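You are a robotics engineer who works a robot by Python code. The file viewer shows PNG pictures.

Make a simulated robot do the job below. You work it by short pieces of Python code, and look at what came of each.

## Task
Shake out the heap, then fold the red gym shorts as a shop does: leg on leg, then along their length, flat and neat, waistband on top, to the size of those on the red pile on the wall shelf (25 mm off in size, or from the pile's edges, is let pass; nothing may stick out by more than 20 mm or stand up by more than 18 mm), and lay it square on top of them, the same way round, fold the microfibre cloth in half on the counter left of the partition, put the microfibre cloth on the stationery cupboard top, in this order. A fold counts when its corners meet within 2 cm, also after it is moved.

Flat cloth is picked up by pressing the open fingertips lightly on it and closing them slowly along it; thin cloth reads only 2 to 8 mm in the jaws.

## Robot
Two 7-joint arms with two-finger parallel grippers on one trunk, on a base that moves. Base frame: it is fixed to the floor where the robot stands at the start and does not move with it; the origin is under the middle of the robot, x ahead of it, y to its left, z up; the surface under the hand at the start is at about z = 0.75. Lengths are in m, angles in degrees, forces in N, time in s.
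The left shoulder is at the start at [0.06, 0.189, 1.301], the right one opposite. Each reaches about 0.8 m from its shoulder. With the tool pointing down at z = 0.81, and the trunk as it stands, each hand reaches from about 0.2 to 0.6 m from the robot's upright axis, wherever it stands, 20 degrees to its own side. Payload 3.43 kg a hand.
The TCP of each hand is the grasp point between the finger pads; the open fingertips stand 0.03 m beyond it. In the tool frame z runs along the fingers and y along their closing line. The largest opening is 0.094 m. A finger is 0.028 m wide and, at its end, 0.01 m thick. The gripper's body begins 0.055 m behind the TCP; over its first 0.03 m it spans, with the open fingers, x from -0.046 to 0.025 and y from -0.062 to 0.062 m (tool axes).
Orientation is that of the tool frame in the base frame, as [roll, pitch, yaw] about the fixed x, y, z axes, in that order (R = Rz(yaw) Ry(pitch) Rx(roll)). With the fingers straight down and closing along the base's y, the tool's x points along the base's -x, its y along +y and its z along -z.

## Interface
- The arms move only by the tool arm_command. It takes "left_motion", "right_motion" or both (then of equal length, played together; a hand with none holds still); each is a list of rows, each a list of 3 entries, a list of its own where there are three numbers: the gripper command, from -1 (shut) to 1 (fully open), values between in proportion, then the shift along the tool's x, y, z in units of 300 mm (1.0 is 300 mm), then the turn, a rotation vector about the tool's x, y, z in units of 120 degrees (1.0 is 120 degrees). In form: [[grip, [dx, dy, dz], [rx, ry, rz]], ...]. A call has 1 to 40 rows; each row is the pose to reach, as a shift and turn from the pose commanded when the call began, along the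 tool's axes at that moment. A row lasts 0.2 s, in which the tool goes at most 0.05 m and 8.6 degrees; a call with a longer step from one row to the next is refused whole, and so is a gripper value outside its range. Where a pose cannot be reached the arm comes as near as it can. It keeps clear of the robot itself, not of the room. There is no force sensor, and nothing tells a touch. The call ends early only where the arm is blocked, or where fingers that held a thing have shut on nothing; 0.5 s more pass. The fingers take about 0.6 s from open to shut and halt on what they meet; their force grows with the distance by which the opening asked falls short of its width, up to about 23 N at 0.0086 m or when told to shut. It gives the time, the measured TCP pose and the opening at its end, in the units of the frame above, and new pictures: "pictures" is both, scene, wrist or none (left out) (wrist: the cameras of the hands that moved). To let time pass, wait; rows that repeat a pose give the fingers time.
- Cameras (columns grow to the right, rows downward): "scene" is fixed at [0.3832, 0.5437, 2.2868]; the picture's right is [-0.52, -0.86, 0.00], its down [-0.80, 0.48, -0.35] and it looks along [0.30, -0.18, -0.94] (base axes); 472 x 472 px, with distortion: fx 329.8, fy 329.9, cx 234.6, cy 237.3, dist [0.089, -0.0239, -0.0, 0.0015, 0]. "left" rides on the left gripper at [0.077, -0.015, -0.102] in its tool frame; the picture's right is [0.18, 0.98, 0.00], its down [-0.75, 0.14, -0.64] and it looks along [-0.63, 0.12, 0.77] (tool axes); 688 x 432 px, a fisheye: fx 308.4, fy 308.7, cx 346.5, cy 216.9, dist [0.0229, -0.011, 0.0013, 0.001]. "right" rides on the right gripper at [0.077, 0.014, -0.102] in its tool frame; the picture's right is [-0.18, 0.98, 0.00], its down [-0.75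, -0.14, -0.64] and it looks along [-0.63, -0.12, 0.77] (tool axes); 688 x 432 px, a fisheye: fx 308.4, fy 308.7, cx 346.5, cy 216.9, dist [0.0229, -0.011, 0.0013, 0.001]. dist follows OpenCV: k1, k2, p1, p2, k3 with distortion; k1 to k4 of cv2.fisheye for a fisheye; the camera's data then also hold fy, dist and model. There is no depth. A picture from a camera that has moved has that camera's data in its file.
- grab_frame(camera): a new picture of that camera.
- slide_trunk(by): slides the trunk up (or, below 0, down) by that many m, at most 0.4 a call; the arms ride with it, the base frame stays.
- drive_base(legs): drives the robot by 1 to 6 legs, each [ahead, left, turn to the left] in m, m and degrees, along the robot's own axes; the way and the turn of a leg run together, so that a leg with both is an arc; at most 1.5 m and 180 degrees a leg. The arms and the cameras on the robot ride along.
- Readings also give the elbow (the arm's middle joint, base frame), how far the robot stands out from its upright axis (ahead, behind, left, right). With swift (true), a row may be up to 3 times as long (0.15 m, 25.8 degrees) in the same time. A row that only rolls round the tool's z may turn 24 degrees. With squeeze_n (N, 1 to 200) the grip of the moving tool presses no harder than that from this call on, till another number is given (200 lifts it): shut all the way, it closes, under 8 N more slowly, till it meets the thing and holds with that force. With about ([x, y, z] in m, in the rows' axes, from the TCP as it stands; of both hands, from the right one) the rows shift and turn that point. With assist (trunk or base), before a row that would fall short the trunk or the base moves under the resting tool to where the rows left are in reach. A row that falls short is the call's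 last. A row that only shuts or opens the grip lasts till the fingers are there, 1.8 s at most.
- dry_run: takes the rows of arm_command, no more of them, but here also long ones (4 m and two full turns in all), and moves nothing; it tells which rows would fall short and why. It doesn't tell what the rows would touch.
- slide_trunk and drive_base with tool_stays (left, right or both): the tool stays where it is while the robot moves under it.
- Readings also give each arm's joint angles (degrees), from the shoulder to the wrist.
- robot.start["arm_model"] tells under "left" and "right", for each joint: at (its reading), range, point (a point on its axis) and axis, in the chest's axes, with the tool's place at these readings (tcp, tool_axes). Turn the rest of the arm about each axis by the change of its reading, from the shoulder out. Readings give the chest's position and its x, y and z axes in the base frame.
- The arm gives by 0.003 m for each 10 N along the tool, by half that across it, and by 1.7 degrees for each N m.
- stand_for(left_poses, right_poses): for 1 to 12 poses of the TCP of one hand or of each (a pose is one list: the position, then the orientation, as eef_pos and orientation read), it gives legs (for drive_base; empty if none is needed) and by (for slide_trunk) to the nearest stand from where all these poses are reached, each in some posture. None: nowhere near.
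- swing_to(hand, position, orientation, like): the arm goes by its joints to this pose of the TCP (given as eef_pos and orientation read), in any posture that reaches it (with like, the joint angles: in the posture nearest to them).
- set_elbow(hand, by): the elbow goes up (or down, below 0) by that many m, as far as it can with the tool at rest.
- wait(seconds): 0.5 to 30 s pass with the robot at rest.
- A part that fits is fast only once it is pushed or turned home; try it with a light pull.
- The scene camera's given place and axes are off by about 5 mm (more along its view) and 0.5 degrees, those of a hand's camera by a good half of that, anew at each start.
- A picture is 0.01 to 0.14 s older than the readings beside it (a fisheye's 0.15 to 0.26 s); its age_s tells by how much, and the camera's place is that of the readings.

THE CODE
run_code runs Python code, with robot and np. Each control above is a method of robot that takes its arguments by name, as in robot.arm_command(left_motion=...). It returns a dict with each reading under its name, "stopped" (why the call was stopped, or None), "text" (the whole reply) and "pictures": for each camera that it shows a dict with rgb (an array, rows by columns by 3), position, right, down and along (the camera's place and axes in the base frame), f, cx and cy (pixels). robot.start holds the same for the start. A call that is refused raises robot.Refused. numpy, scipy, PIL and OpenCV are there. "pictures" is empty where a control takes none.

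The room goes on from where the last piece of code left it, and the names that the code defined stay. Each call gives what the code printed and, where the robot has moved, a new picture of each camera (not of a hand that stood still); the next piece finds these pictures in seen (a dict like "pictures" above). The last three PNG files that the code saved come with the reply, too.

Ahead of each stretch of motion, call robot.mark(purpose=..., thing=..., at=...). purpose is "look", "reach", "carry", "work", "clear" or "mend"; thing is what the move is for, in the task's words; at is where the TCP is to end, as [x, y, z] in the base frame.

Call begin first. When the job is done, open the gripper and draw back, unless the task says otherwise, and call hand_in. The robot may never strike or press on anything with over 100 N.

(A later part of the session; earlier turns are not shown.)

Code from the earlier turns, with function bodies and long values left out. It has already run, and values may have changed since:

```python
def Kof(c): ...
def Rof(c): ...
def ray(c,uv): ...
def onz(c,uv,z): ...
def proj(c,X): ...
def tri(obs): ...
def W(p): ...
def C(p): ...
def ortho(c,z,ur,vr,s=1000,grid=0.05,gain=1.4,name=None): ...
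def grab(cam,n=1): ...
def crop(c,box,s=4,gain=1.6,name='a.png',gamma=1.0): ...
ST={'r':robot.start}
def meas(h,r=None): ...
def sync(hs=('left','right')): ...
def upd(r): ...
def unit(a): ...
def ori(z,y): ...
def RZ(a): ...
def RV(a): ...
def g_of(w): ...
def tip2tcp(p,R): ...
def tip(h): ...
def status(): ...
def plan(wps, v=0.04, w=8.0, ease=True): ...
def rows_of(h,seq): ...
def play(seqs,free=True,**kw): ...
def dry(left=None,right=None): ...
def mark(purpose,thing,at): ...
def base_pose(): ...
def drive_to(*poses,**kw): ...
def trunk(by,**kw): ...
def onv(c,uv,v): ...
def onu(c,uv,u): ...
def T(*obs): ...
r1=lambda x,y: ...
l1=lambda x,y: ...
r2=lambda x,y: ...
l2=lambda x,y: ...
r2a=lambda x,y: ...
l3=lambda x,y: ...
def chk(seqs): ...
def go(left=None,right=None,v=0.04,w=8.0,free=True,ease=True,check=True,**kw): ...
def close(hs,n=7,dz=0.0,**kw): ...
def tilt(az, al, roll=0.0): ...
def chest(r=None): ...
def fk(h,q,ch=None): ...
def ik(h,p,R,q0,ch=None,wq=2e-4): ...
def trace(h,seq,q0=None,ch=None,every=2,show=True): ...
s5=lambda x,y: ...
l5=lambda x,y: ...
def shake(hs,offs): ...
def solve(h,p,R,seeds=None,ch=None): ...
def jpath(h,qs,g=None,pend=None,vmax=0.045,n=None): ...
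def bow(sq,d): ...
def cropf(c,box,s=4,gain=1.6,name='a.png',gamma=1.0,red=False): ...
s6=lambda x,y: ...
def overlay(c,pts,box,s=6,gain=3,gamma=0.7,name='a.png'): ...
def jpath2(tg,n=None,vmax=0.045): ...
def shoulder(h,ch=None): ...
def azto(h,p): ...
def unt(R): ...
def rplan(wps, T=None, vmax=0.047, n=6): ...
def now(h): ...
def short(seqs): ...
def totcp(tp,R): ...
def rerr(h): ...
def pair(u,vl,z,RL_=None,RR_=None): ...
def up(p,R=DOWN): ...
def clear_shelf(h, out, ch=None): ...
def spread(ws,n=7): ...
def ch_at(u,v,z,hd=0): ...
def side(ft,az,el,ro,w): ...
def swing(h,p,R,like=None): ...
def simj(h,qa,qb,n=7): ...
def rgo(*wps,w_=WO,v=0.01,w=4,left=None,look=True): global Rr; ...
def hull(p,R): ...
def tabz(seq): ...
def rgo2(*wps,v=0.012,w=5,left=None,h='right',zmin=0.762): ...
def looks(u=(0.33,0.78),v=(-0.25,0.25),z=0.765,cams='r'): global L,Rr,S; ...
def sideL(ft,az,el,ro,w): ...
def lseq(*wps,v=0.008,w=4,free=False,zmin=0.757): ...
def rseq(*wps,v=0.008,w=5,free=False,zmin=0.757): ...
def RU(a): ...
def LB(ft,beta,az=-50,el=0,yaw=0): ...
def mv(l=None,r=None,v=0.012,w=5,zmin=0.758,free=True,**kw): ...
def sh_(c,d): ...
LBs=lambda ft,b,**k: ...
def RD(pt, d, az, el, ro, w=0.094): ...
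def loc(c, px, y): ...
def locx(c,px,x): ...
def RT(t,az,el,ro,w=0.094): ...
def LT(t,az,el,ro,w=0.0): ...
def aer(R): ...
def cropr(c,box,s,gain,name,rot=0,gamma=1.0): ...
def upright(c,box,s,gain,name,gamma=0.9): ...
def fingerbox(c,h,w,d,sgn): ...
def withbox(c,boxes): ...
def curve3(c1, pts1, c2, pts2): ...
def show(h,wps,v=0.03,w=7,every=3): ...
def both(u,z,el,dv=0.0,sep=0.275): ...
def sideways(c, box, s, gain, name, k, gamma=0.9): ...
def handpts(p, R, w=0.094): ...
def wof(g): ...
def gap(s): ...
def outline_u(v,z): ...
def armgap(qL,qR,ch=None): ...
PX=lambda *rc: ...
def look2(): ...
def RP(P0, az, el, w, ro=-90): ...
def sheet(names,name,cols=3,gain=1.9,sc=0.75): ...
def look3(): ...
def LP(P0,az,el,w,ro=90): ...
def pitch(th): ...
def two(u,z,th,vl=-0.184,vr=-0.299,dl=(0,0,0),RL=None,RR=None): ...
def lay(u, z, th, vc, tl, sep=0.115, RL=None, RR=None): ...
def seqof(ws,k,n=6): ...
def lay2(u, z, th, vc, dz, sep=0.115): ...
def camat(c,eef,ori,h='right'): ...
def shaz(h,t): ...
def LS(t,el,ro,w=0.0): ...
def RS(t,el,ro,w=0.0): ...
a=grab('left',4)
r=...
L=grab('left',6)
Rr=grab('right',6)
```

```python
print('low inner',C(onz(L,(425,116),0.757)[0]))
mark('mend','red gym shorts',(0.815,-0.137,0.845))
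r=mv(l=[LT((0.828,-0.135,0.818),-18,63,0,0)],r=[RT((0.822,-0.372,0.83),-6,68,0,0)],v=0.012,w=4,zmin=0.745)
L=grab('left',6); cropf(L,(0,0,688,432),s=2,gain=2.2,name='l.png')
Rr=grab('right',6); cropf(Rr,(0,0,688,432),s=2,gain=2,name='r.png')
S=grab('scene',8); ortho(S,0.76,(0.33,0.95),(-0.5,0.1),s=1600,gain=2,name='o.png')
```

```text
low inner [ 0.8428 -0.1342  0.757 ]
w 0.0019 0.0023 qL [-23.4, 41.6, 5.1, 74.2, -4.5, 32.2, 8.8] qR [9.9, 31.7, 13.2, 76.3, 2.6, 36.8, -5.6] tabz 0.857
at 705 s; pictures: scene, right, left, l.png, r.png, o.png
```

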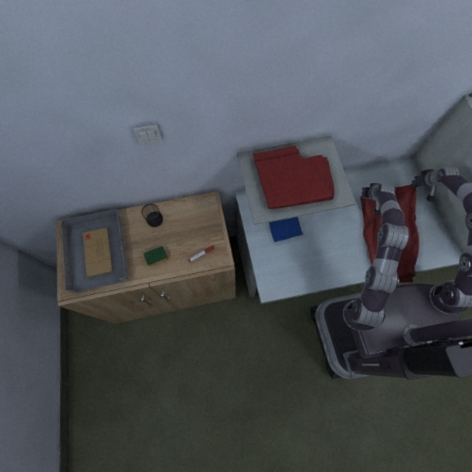

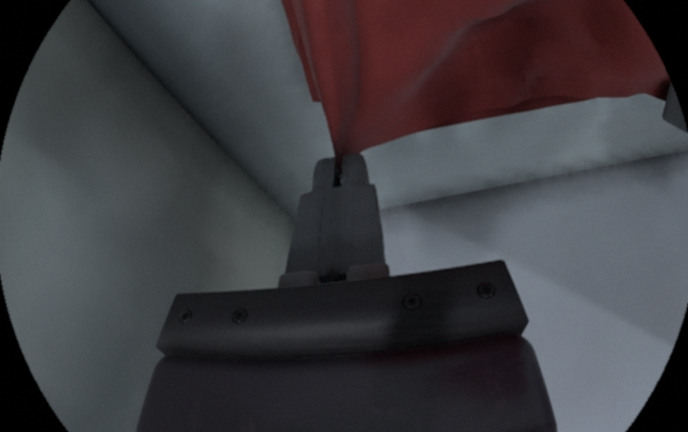

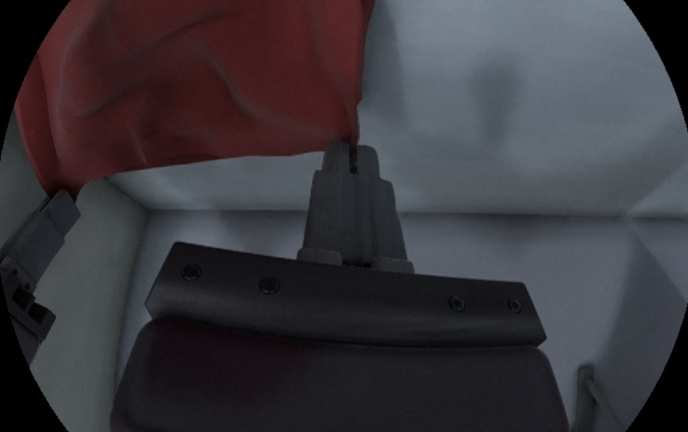

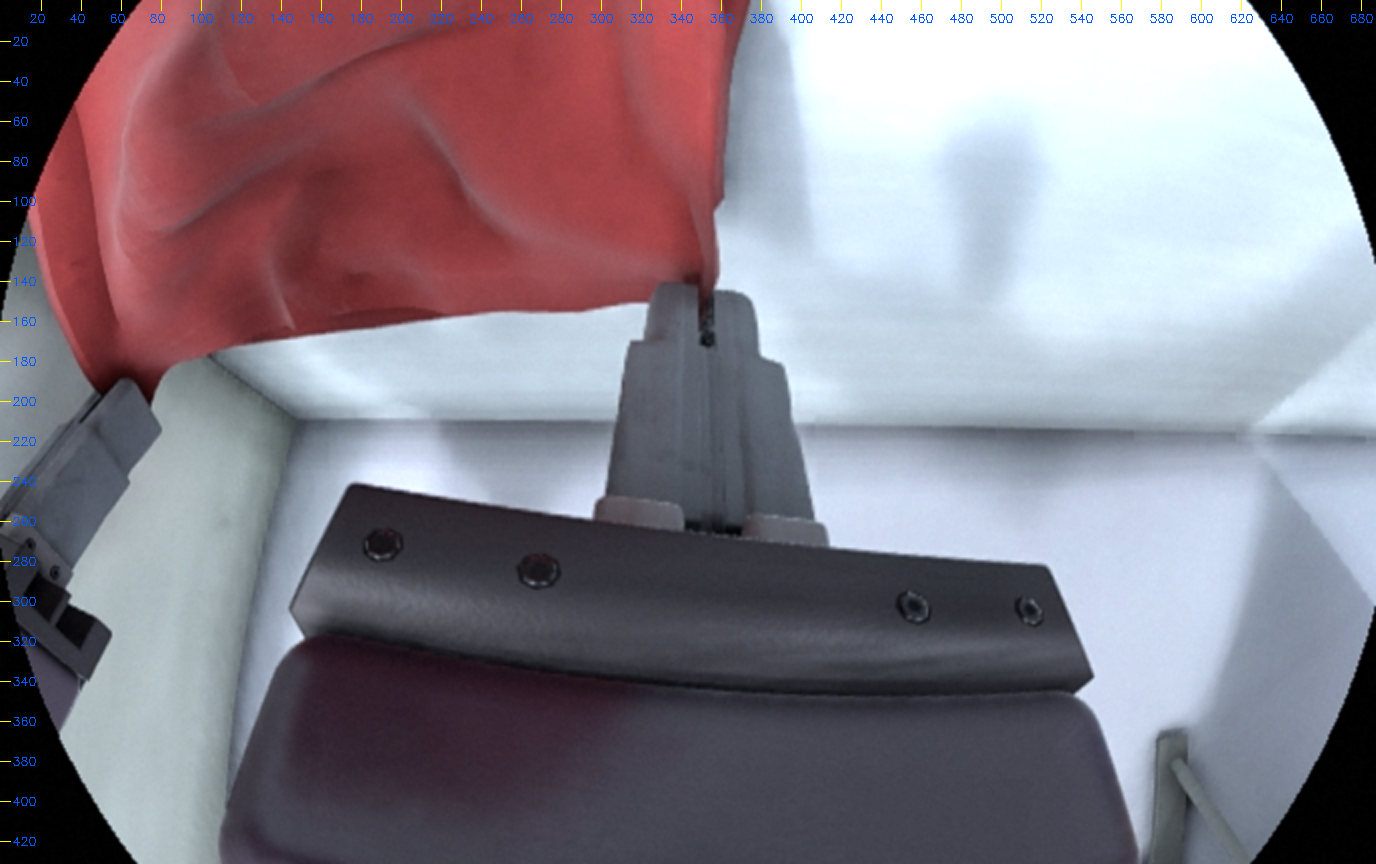

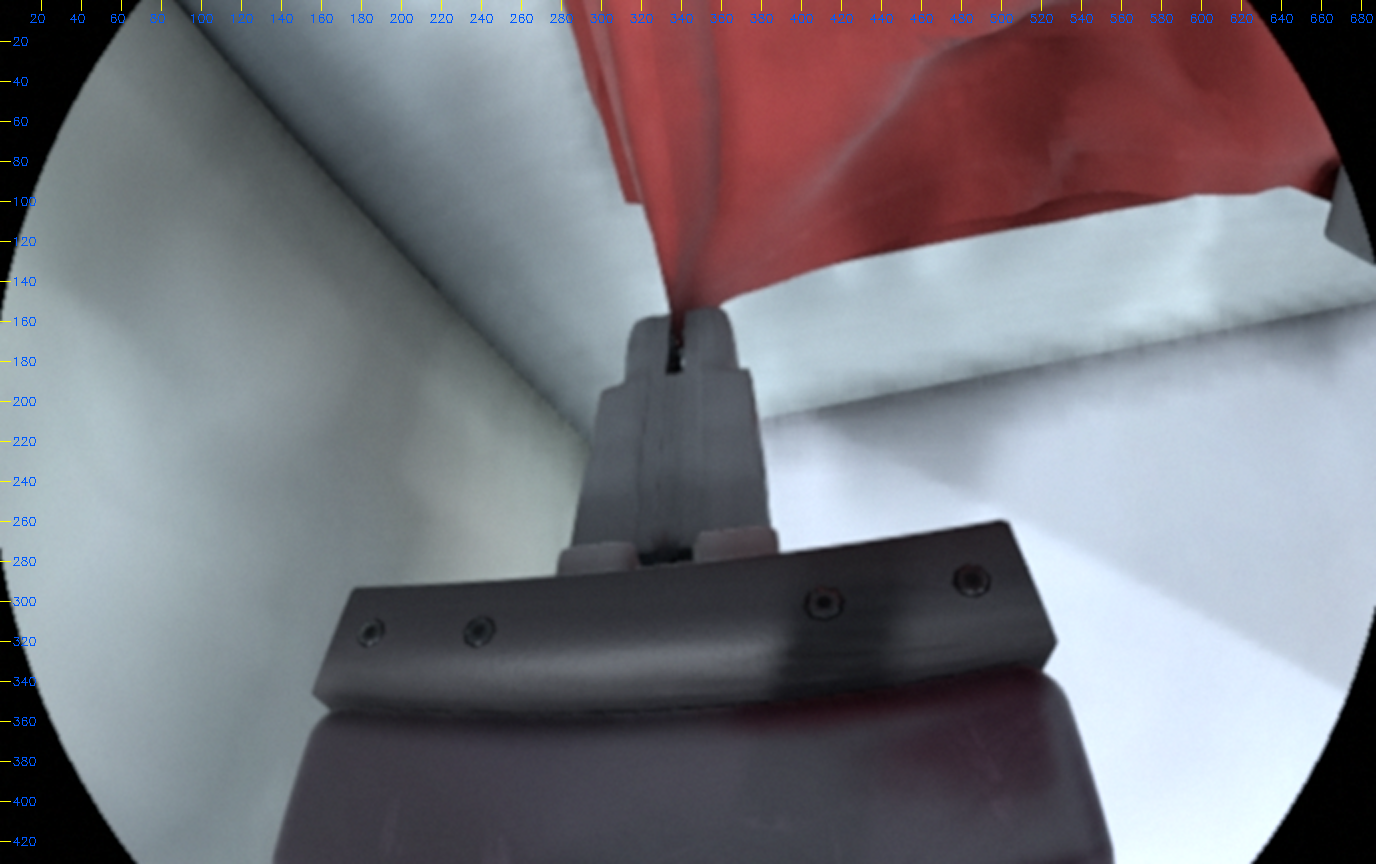

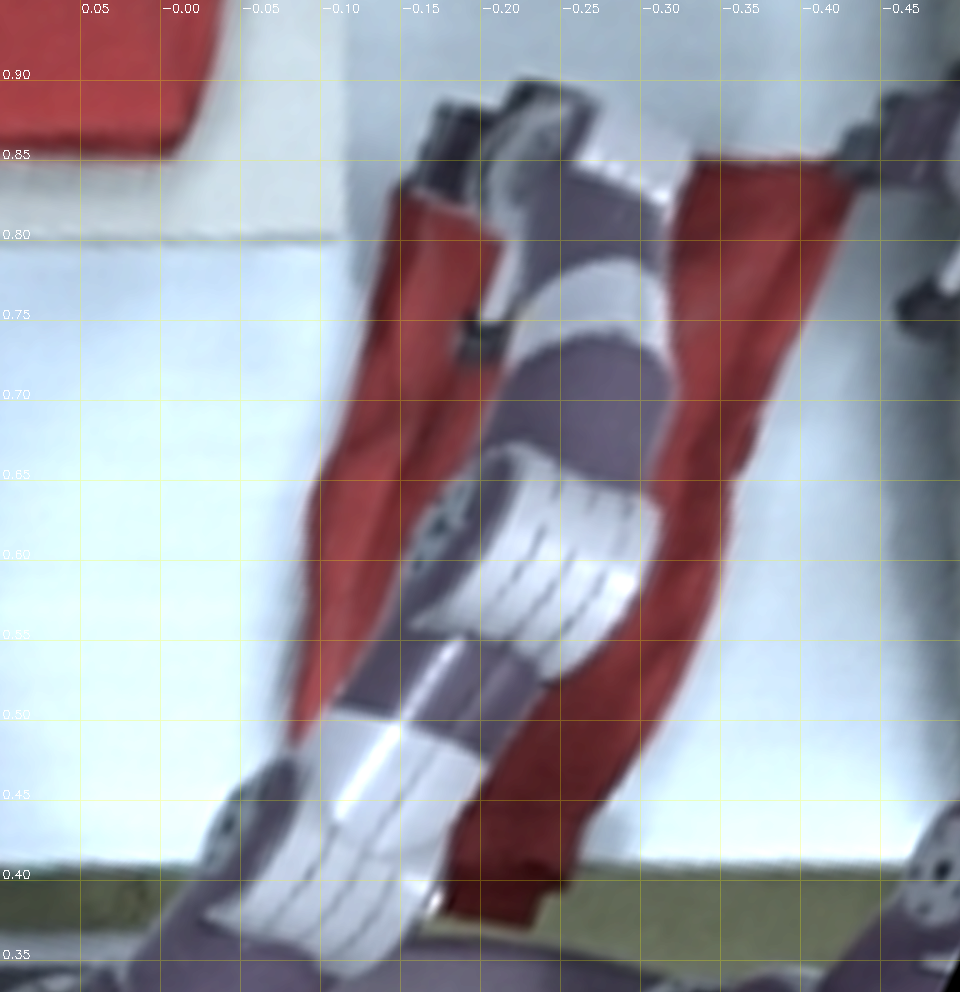

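```python
a=C(onz(Rr,(312,100),0.755)[0]); b=C(onz(L,(360,99),0.757)[0]); print(a,b)
mark('mend','red gym shorts',(0.815,-0.14,0.80))
r=mv(l=[LT((0.828,-0.141,0.772),-18,63,0,0)],r=[RT((0.817,-0.385,0.768),-7,70,0,0)],v=0.011,w=4,zmin=0.745,free=False); print(ST['err'])
L=grab('left',6); cropf(L,(0,0,688,432),s=2,gain=2.2,name='l.png')
Rr=grab('right',6); cropf(Rr,(0,0,688,432),s=2,gain=2,name='r.png')
S=grab('scene',8); ortho(S,0.76,(0.33,0.95),(-0.5,0.1),s=1600,gain=2,name='o.png')
```

```text
[ 0.8333 -0.3945  0.755 ] [ 0.8401 -0.1339  0.757 ]
w 0.0019 0.0023 qL [-23.9, 45.1, 7.6, 74.0, -5.9, 26.5, 10.7] qR [11.1, 36.3, 16.2, 76.1, 2.4, 31.3, -6.1] tabz 0.829
{'left': array([ 0.0004,  0.0009, -0.0003]), 'right': array([-0.0005,  0.0004,  0.    ])}
at 706 s; pictures: scene, right, left, l.png, r.png, o.png
```

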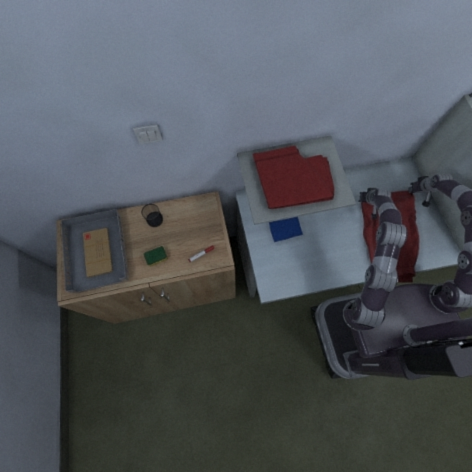

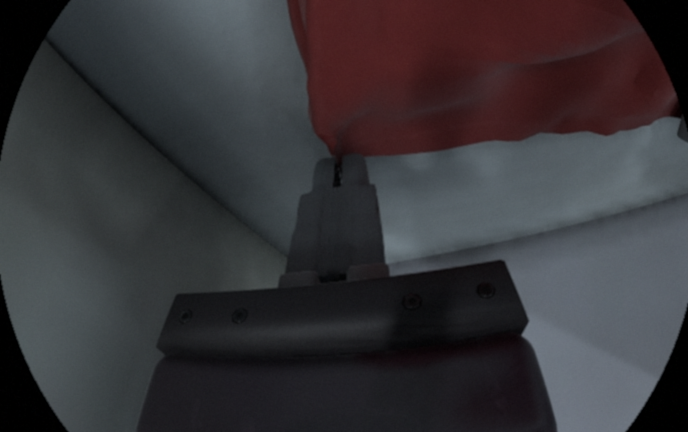

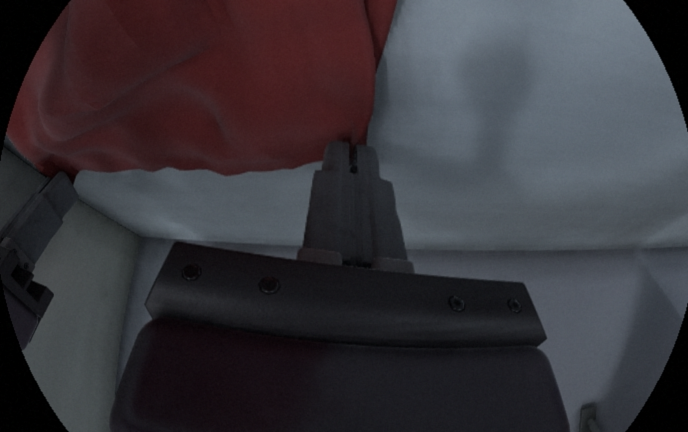

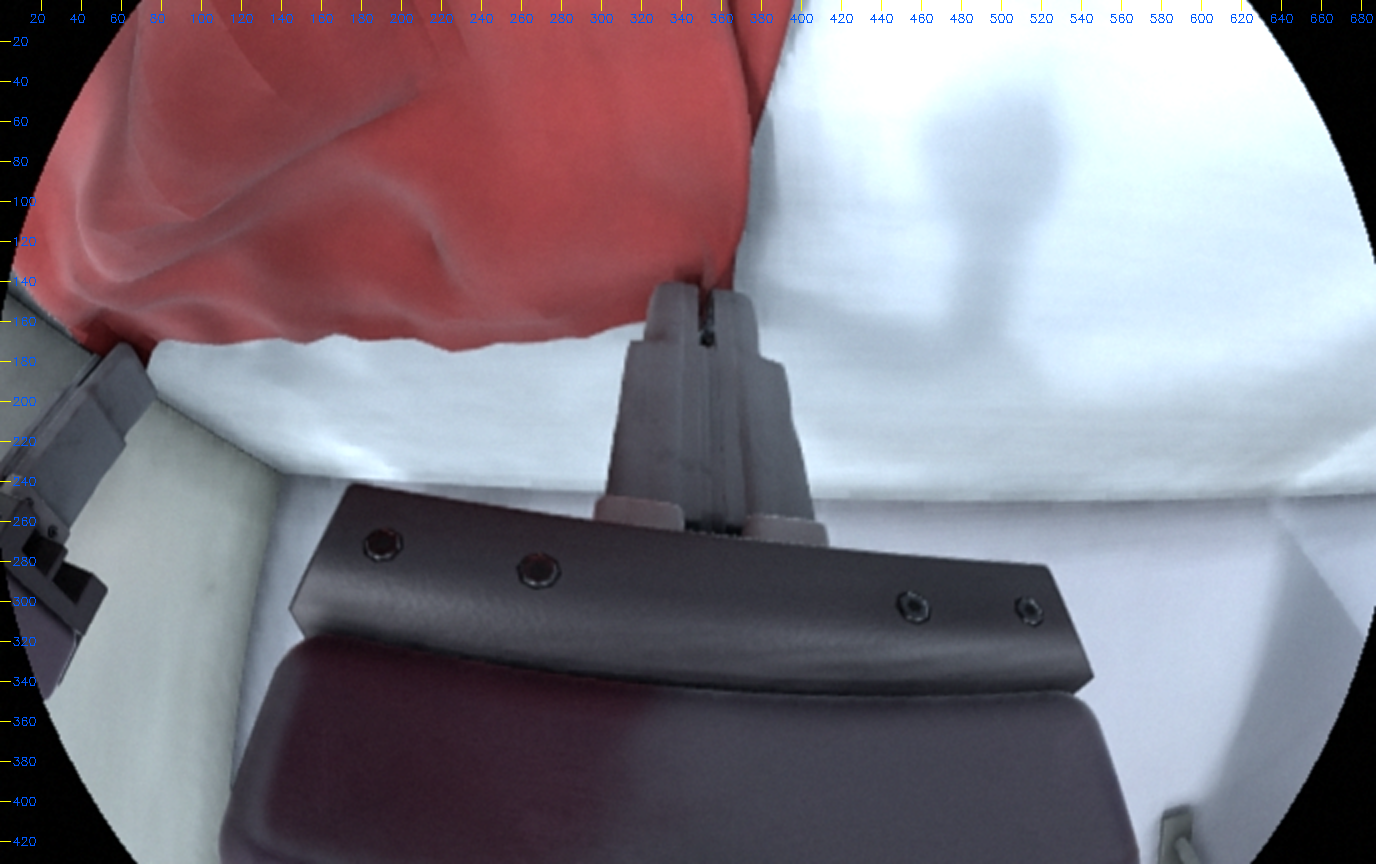

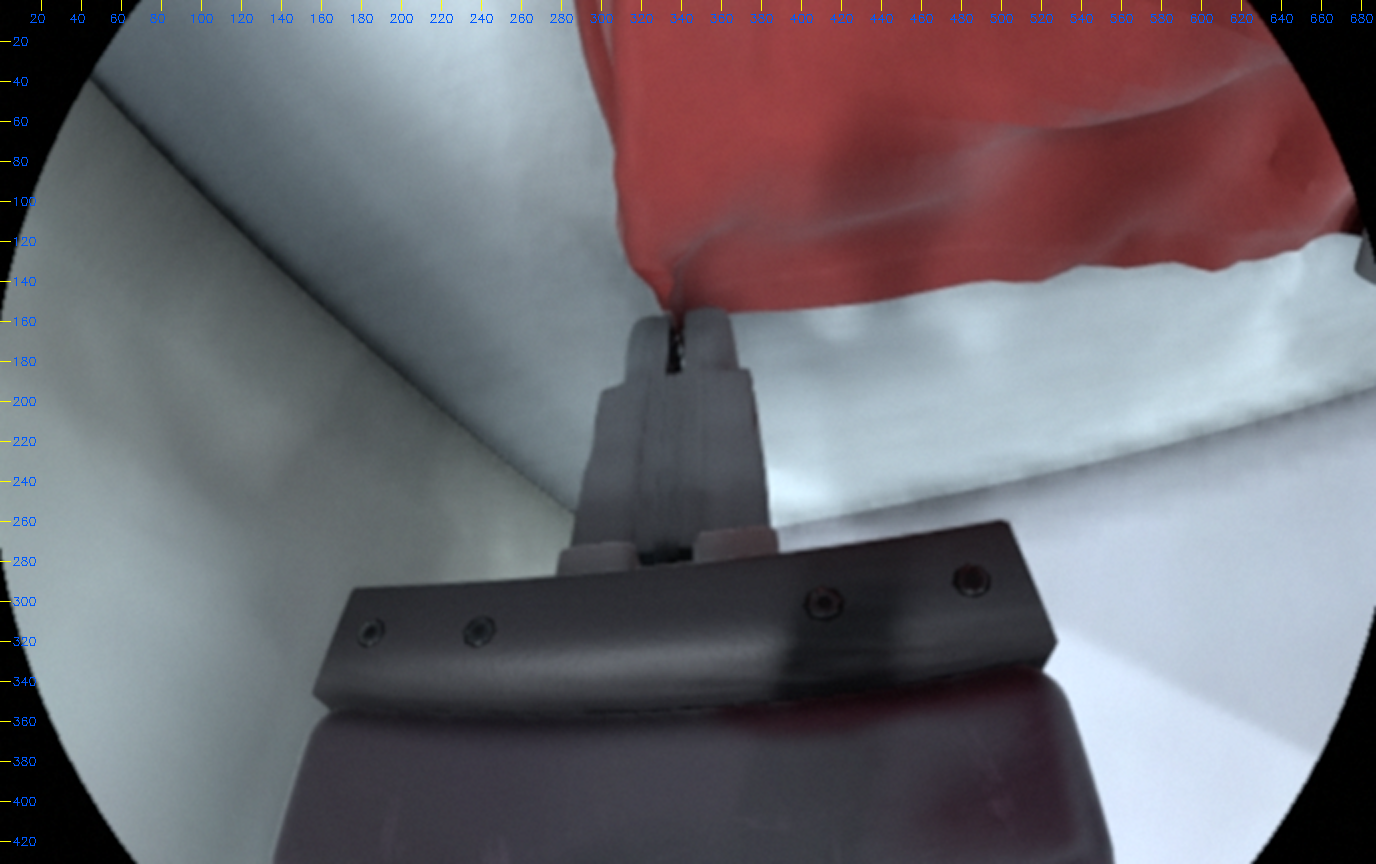

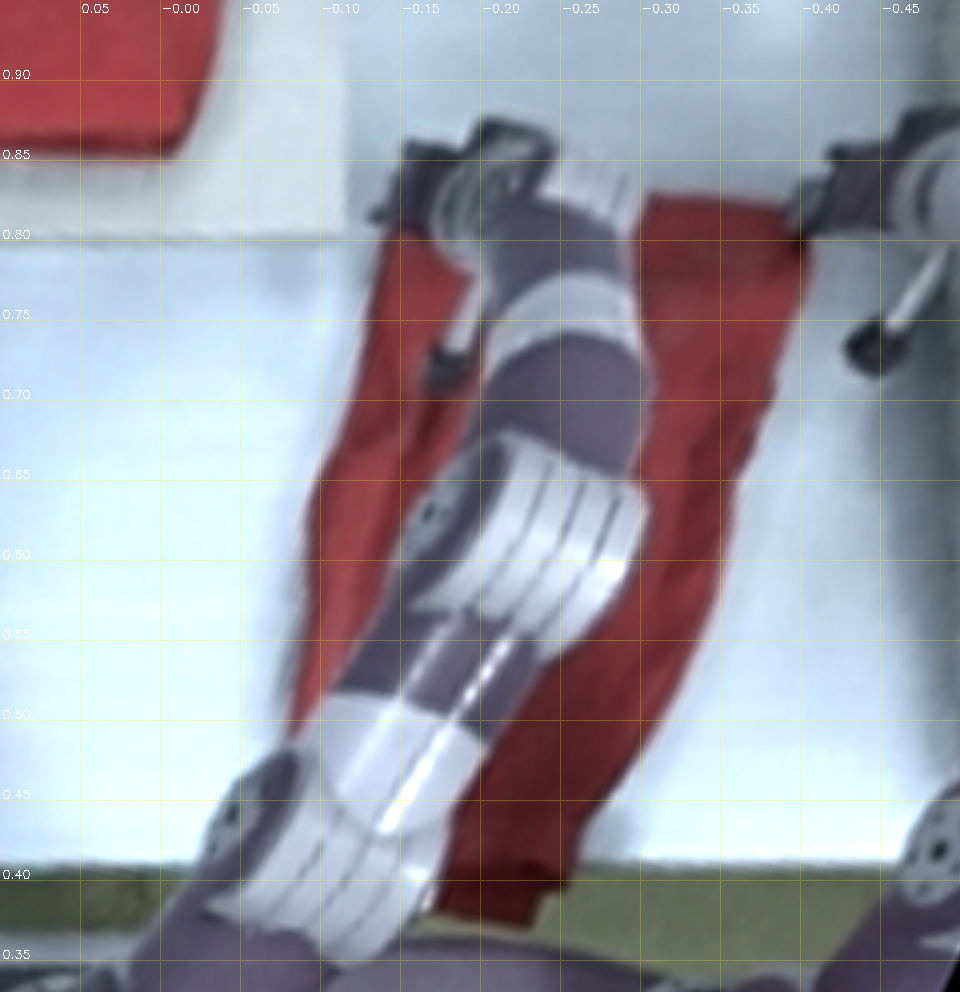

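```python
mark('clear','red gym shorts',(0.60,-0.32,0.90))
r=mv(l=[LT((0.830,-0.141,0.771),-18,63,0,0),LT((0.832,-0.135,0.772),-18,63,0,0.02),LT((0.832,-0.135,0.774),-18,63,0,0.02)],r=[RT((0.821,-0.388,0.766),-7,70,0,0),RT((0.82,-0.394,0.767),-7,70,0,0.02),RT((0.82,-0.394,0.769),-7,70,0,0.02)],v=0.003,w=4,zmin=0.745)
wl=[LT((0.832,-0.135,0.805),-18,63,0,0.03),LS((0.74,-0.12,0.86),72,0,0.04),LS((0.60,-0.10,0.87),84,-10,0.05)]
wr=[RT((0.82,-0.394,0.80),-7,70,0,0.03),RT((0.74,-0.37,0.86),-8,76,0,0.04),RT((0.60,-0.32,0.87),-8,84,0,0.05)]
s=plan({'left':wl,'right':wr},v=0.025,w=8); print(gap(s).min()); trace('left',s['left'],every=4); trace('right',s['right'],every=4)
r=mv(l=wl,r=wr,v=0.025,w=8,zmin=0.745)
Rr=grab('right',8); cropf(Rr,(0,0,688,432),s=2,gain=2,name='r.png')
L=grab('left',8); cropf(L,(0,0,688,432),s=2,gain=1.8,name='l.png')
ortho(Rr,0.762,(0.5,0.9),(-0.44,-0.04),s=2800,gain=2,name='or.png')
```

```text
w 0.0198 0.0201 qL [-23.2, 45.2, 7.3, 73.5, -5.0, 27.1, 9.2] qR [12.1, 37.4, 15.6, 74.6, 3.2, 32.6, -7.7] tabz 0.828
0.089
0 [-23.  45.   7.  73.  -5.  29.   9.] err 0.000 0.0 elb [ 0.51 -0.01  1.12] wr [ 0.73 -0.1   0.99]
4 [-24.  32.   5.  82.  -1.  41.   2.] err 0.000 0.0 elb [0.46 0.01 1.18] wr [ 0.69 -0.09  1.08]
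8 [-28.  18.   7.  98.  -1.  46.   6.] err 0.000 0.0 elb [0.4  0.03 1.22] wr [ 0.62 -0.09  1.1 ]
11 [-31.  11.   8. 106.  -0.  49.  10.] err 0.000 0.0 elb [0.37 0.04 1.23] wr [ 0.58 -0.09  1.1 ]
0 [12. 37. 15. 74.  3. 34. -8.] err 0.000 0.0 elb [ 0.51 -0.33  1.13] wr [ 0.74 -0.38  1.  ]
4 [11. 24. 13. 83.  1. 45. -5.] err 0.000 0.0 elb [ 0.45 -0.32  1.19] wr [ 0.7  -0.37  1.08]
8 [  9.   7.  16. 101.   0.  46.  -1.] err 0.000 0.0 elb [ 0.39 -0.3   1.22] wr [ 0.62 -0.34  1.1 ]
11 [  7.  -2.  17. 112.  -0.  47.   1.] err 0.000 0.0 elb [ 0.34 -0.29  1.24] wr [ 0.58 -0.32  1.1 ]
w 0.0505 0.049 qL [-30.8, 10.5, 9.3, 104.7, -0.2, 49.5, 10.8] qR [6.7, -2.7, 18.1, 111.0, 0.0, 47.5, 0.9] tabz 0.841
at 711 s; pictures: scene, right, left, r.png, l.png, or.png
```

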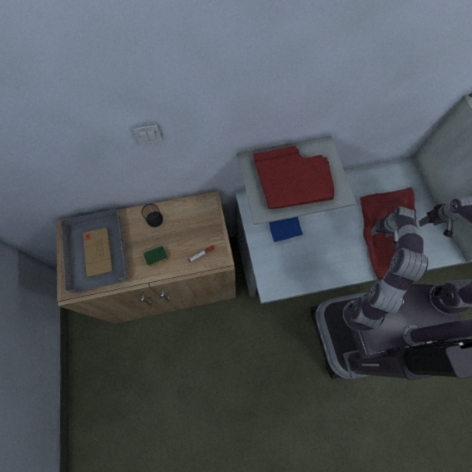

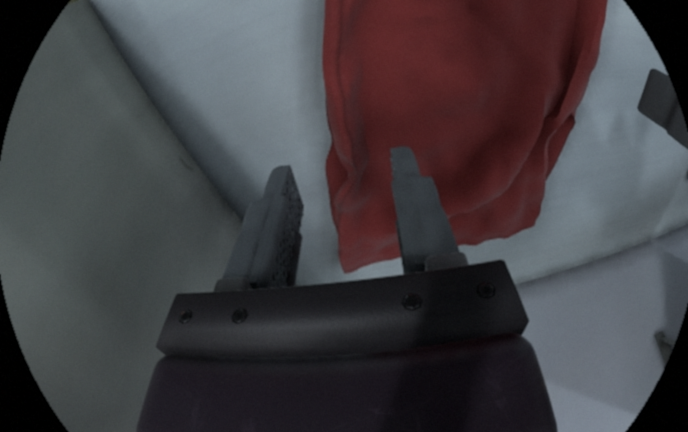

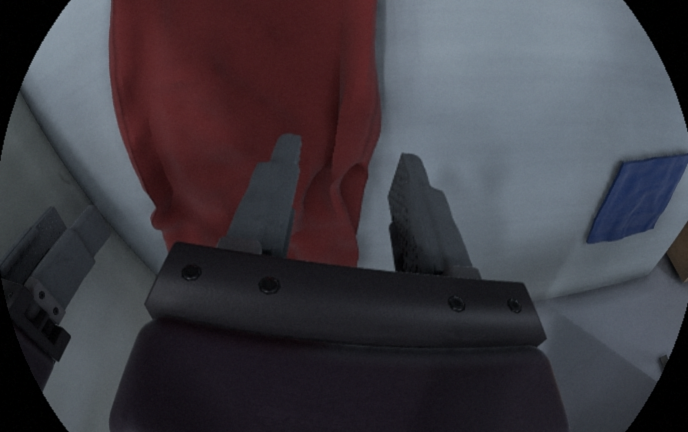

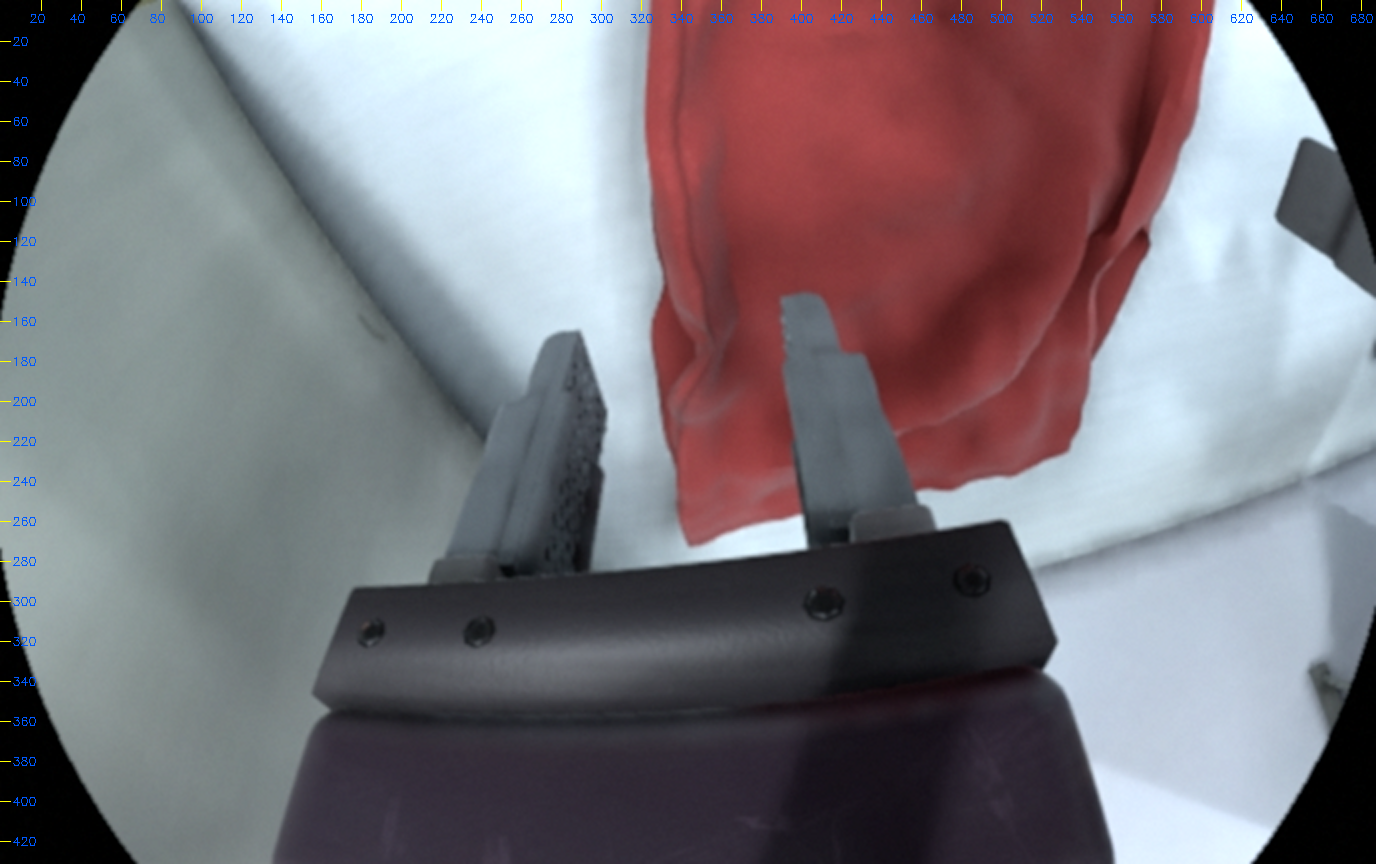

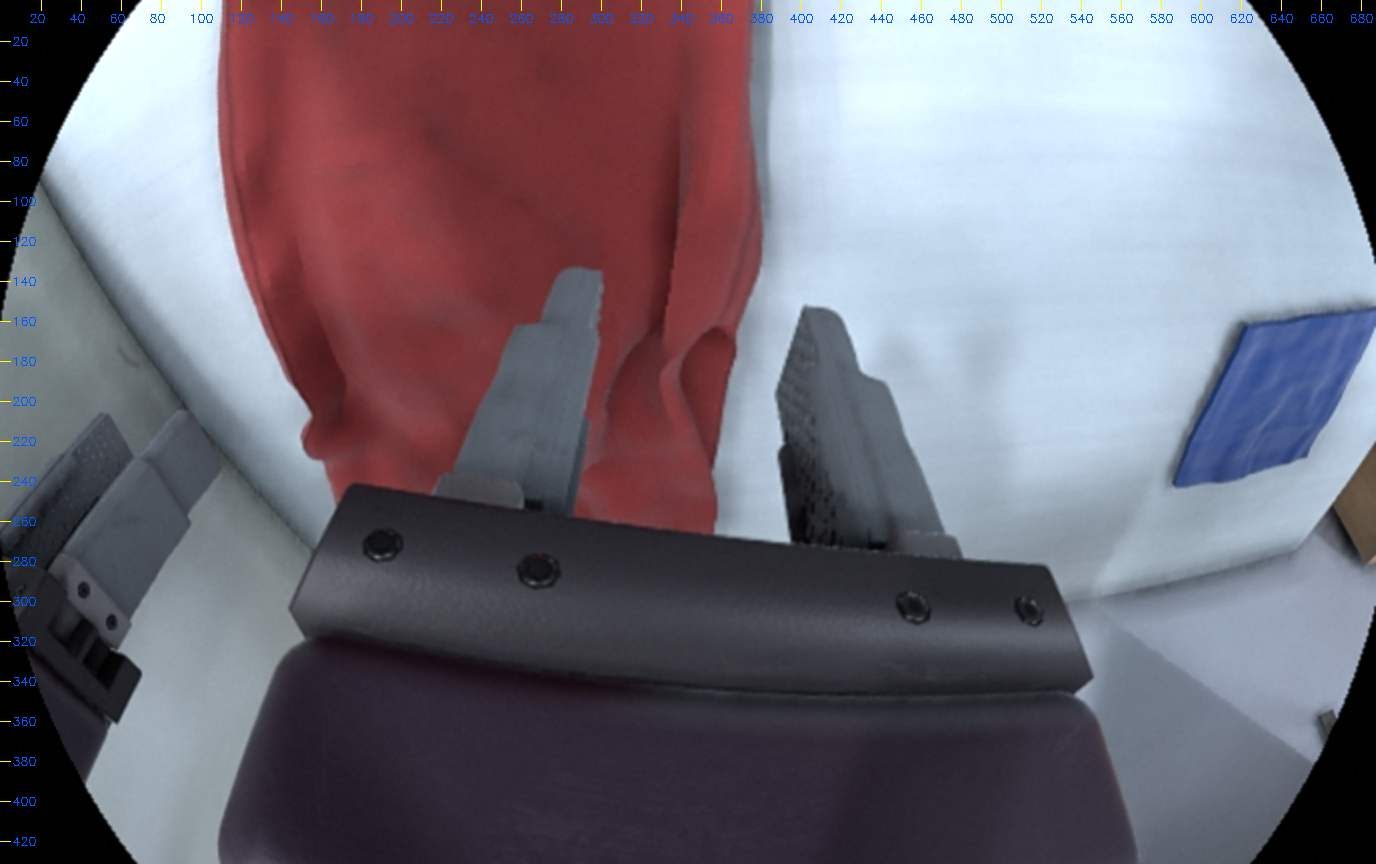

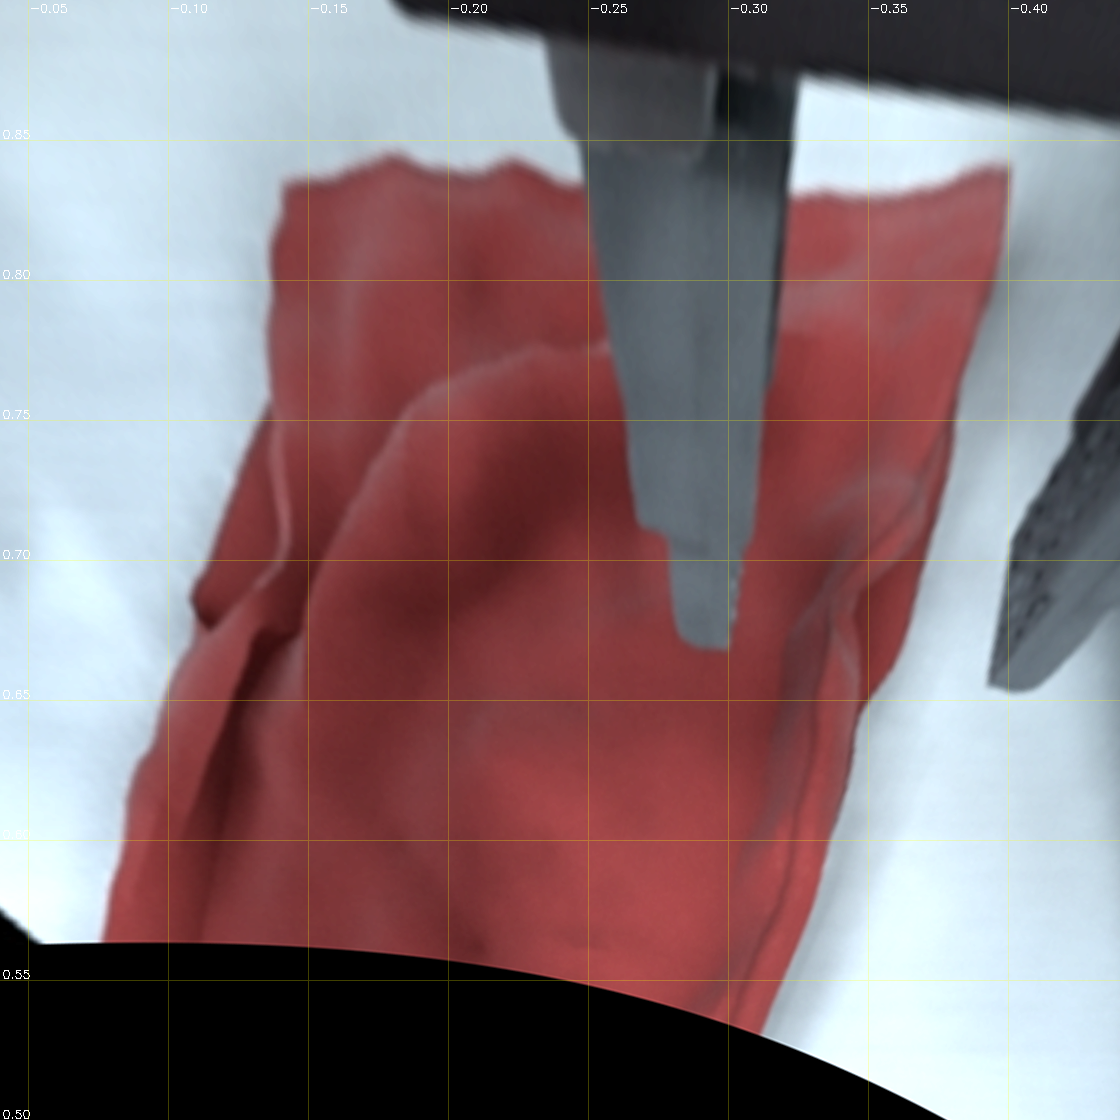

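```python
mark('mend','red gym shorts',(0.46,-0.235,0.84))
r=drive_to((0.12,-0.093,0)); status()
wl=[LS((0.49,-0.17,0.85),85,-20,0.025),LS((0.46,-0.235,0.815),86,-30,0.0)]
wr=[RT((0.66,-0.33,0.86),-6,72,0,0.06),RT((0.80,-0.345,0.80),-6,59,0,0.06)]
s=plan({'left':wl,'right':wr},v=0.03,w=8); print(gap(s),short(s)); trace('left',s['left'],every=4); trace('right',s['right'],every=4)
assert gap(s).min()>0.035
r=mv(l=wl,r=wr,v=0.03,w=8,zmin=0.745)
Rr=grab('right',8); cropf(Rr,(0,0,688,432),s=2,gain=2,name='r.png')
L=grab('left',8); cropf(L,(0,0,688,432),s=2,gain=1.8,name='l.png')
ortho(L,0.762,(0.34,0.62),(-0.36,-0.02),s=3500,gain=2,name='ol.png')
```

```text
t 712.0 stopped None base [ 0.1159 -0.0906] -0.2 chest z 0.9351
  left tcp [ 0.5062 -0.0991  0.8997] tip [ 0.5089 -0.1006  0.8699] z [ 0.09 -0.05 -0.99] y [ 0.35  0.94 -0.02] w 0.0505 err [0. 0. 0.] 
      q [-30.8, 10.6, 9.3, 104.7, -0.2, 49.4, 10.8] elb [0.28  0.037 1.229]
  right tcp [ 0.5051 -0.321   0.9007] tip [ 0.5082 -0.3214  0.8709] z [ 0.1  -0.01 -0.99] y [0.14 0.99 0.  ] w 0.049 err [0. 0. 0.] 
      q [6.7, -2.6, 18.1, 111.0, 0.0, 47.5, 0.9] elb [ 0.247 -0.289  1.238]
[0.083 0.066 0.063 0.055 0.047 0.059 0.085 0.112 0.139 0.147] []
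0 [-32.  11.   9. 104.  -0.  50.  12.] err 0.000 0.0 elb [0.28 0.03 1.23] wr [ 0.49 -0.09  1.1 ]
4 [-41.  17.   9.  99.  -0.  49.  20.] err 0.000 0.0 elb [ 0.29 -0.    1.21] wr [ 0.47 -0.16  1.08]
8 [-49.  24.  10.  94.  -0.  48.  30.] err 0.000 0.0 elb [ 0.3  -0.04  1.19] wr [ 0.45 -0.22  1.05]
9 [-50.  25.  10.  94.  -0.  48.  30.] err 0.000 0.0 elb [ 0.3  -0.04  1.19] wr [ 0.45 -0.22  1.05]
0 [  7.  -1.  18. 109.   0.  47.   1.] err 0.000 0.0 elb [ 0.26 -0.29  1.24] wr [ 0.49 -0.32  1.1 ]
4 [ 6. 18. 16. 89. -0. 39.  0.] err 0.000 0.0 elb [ 0.34 -0.3   1.2 ] wr [ 0.59 -0.32  1.08]
8 [ 6. 40. 14. 69. -0. 28.  0.] err 0.000 0.0 elb [ 0.43 -0.31  1.12] wr [ 0.67 -0.33  1.01]
9 [ 6. 42. 13. 67. -0. 27.  0.] err 0.000 0.0 elb [ 0.43 -0.31  1.12] wr [ 0.68 -0.33  1.  ]
w 0.0 0.0612 qL [-49.8, 23.8, 10.7, 94.1, -0.2, 47.3, 30.6] qR [5.5, 41.1, 14.3, 66.4, -0.7, 27.5, 1.0] tabz 0.847
at 714 s; pictures: scene, right, left, r.png, l.png, ol.png
```

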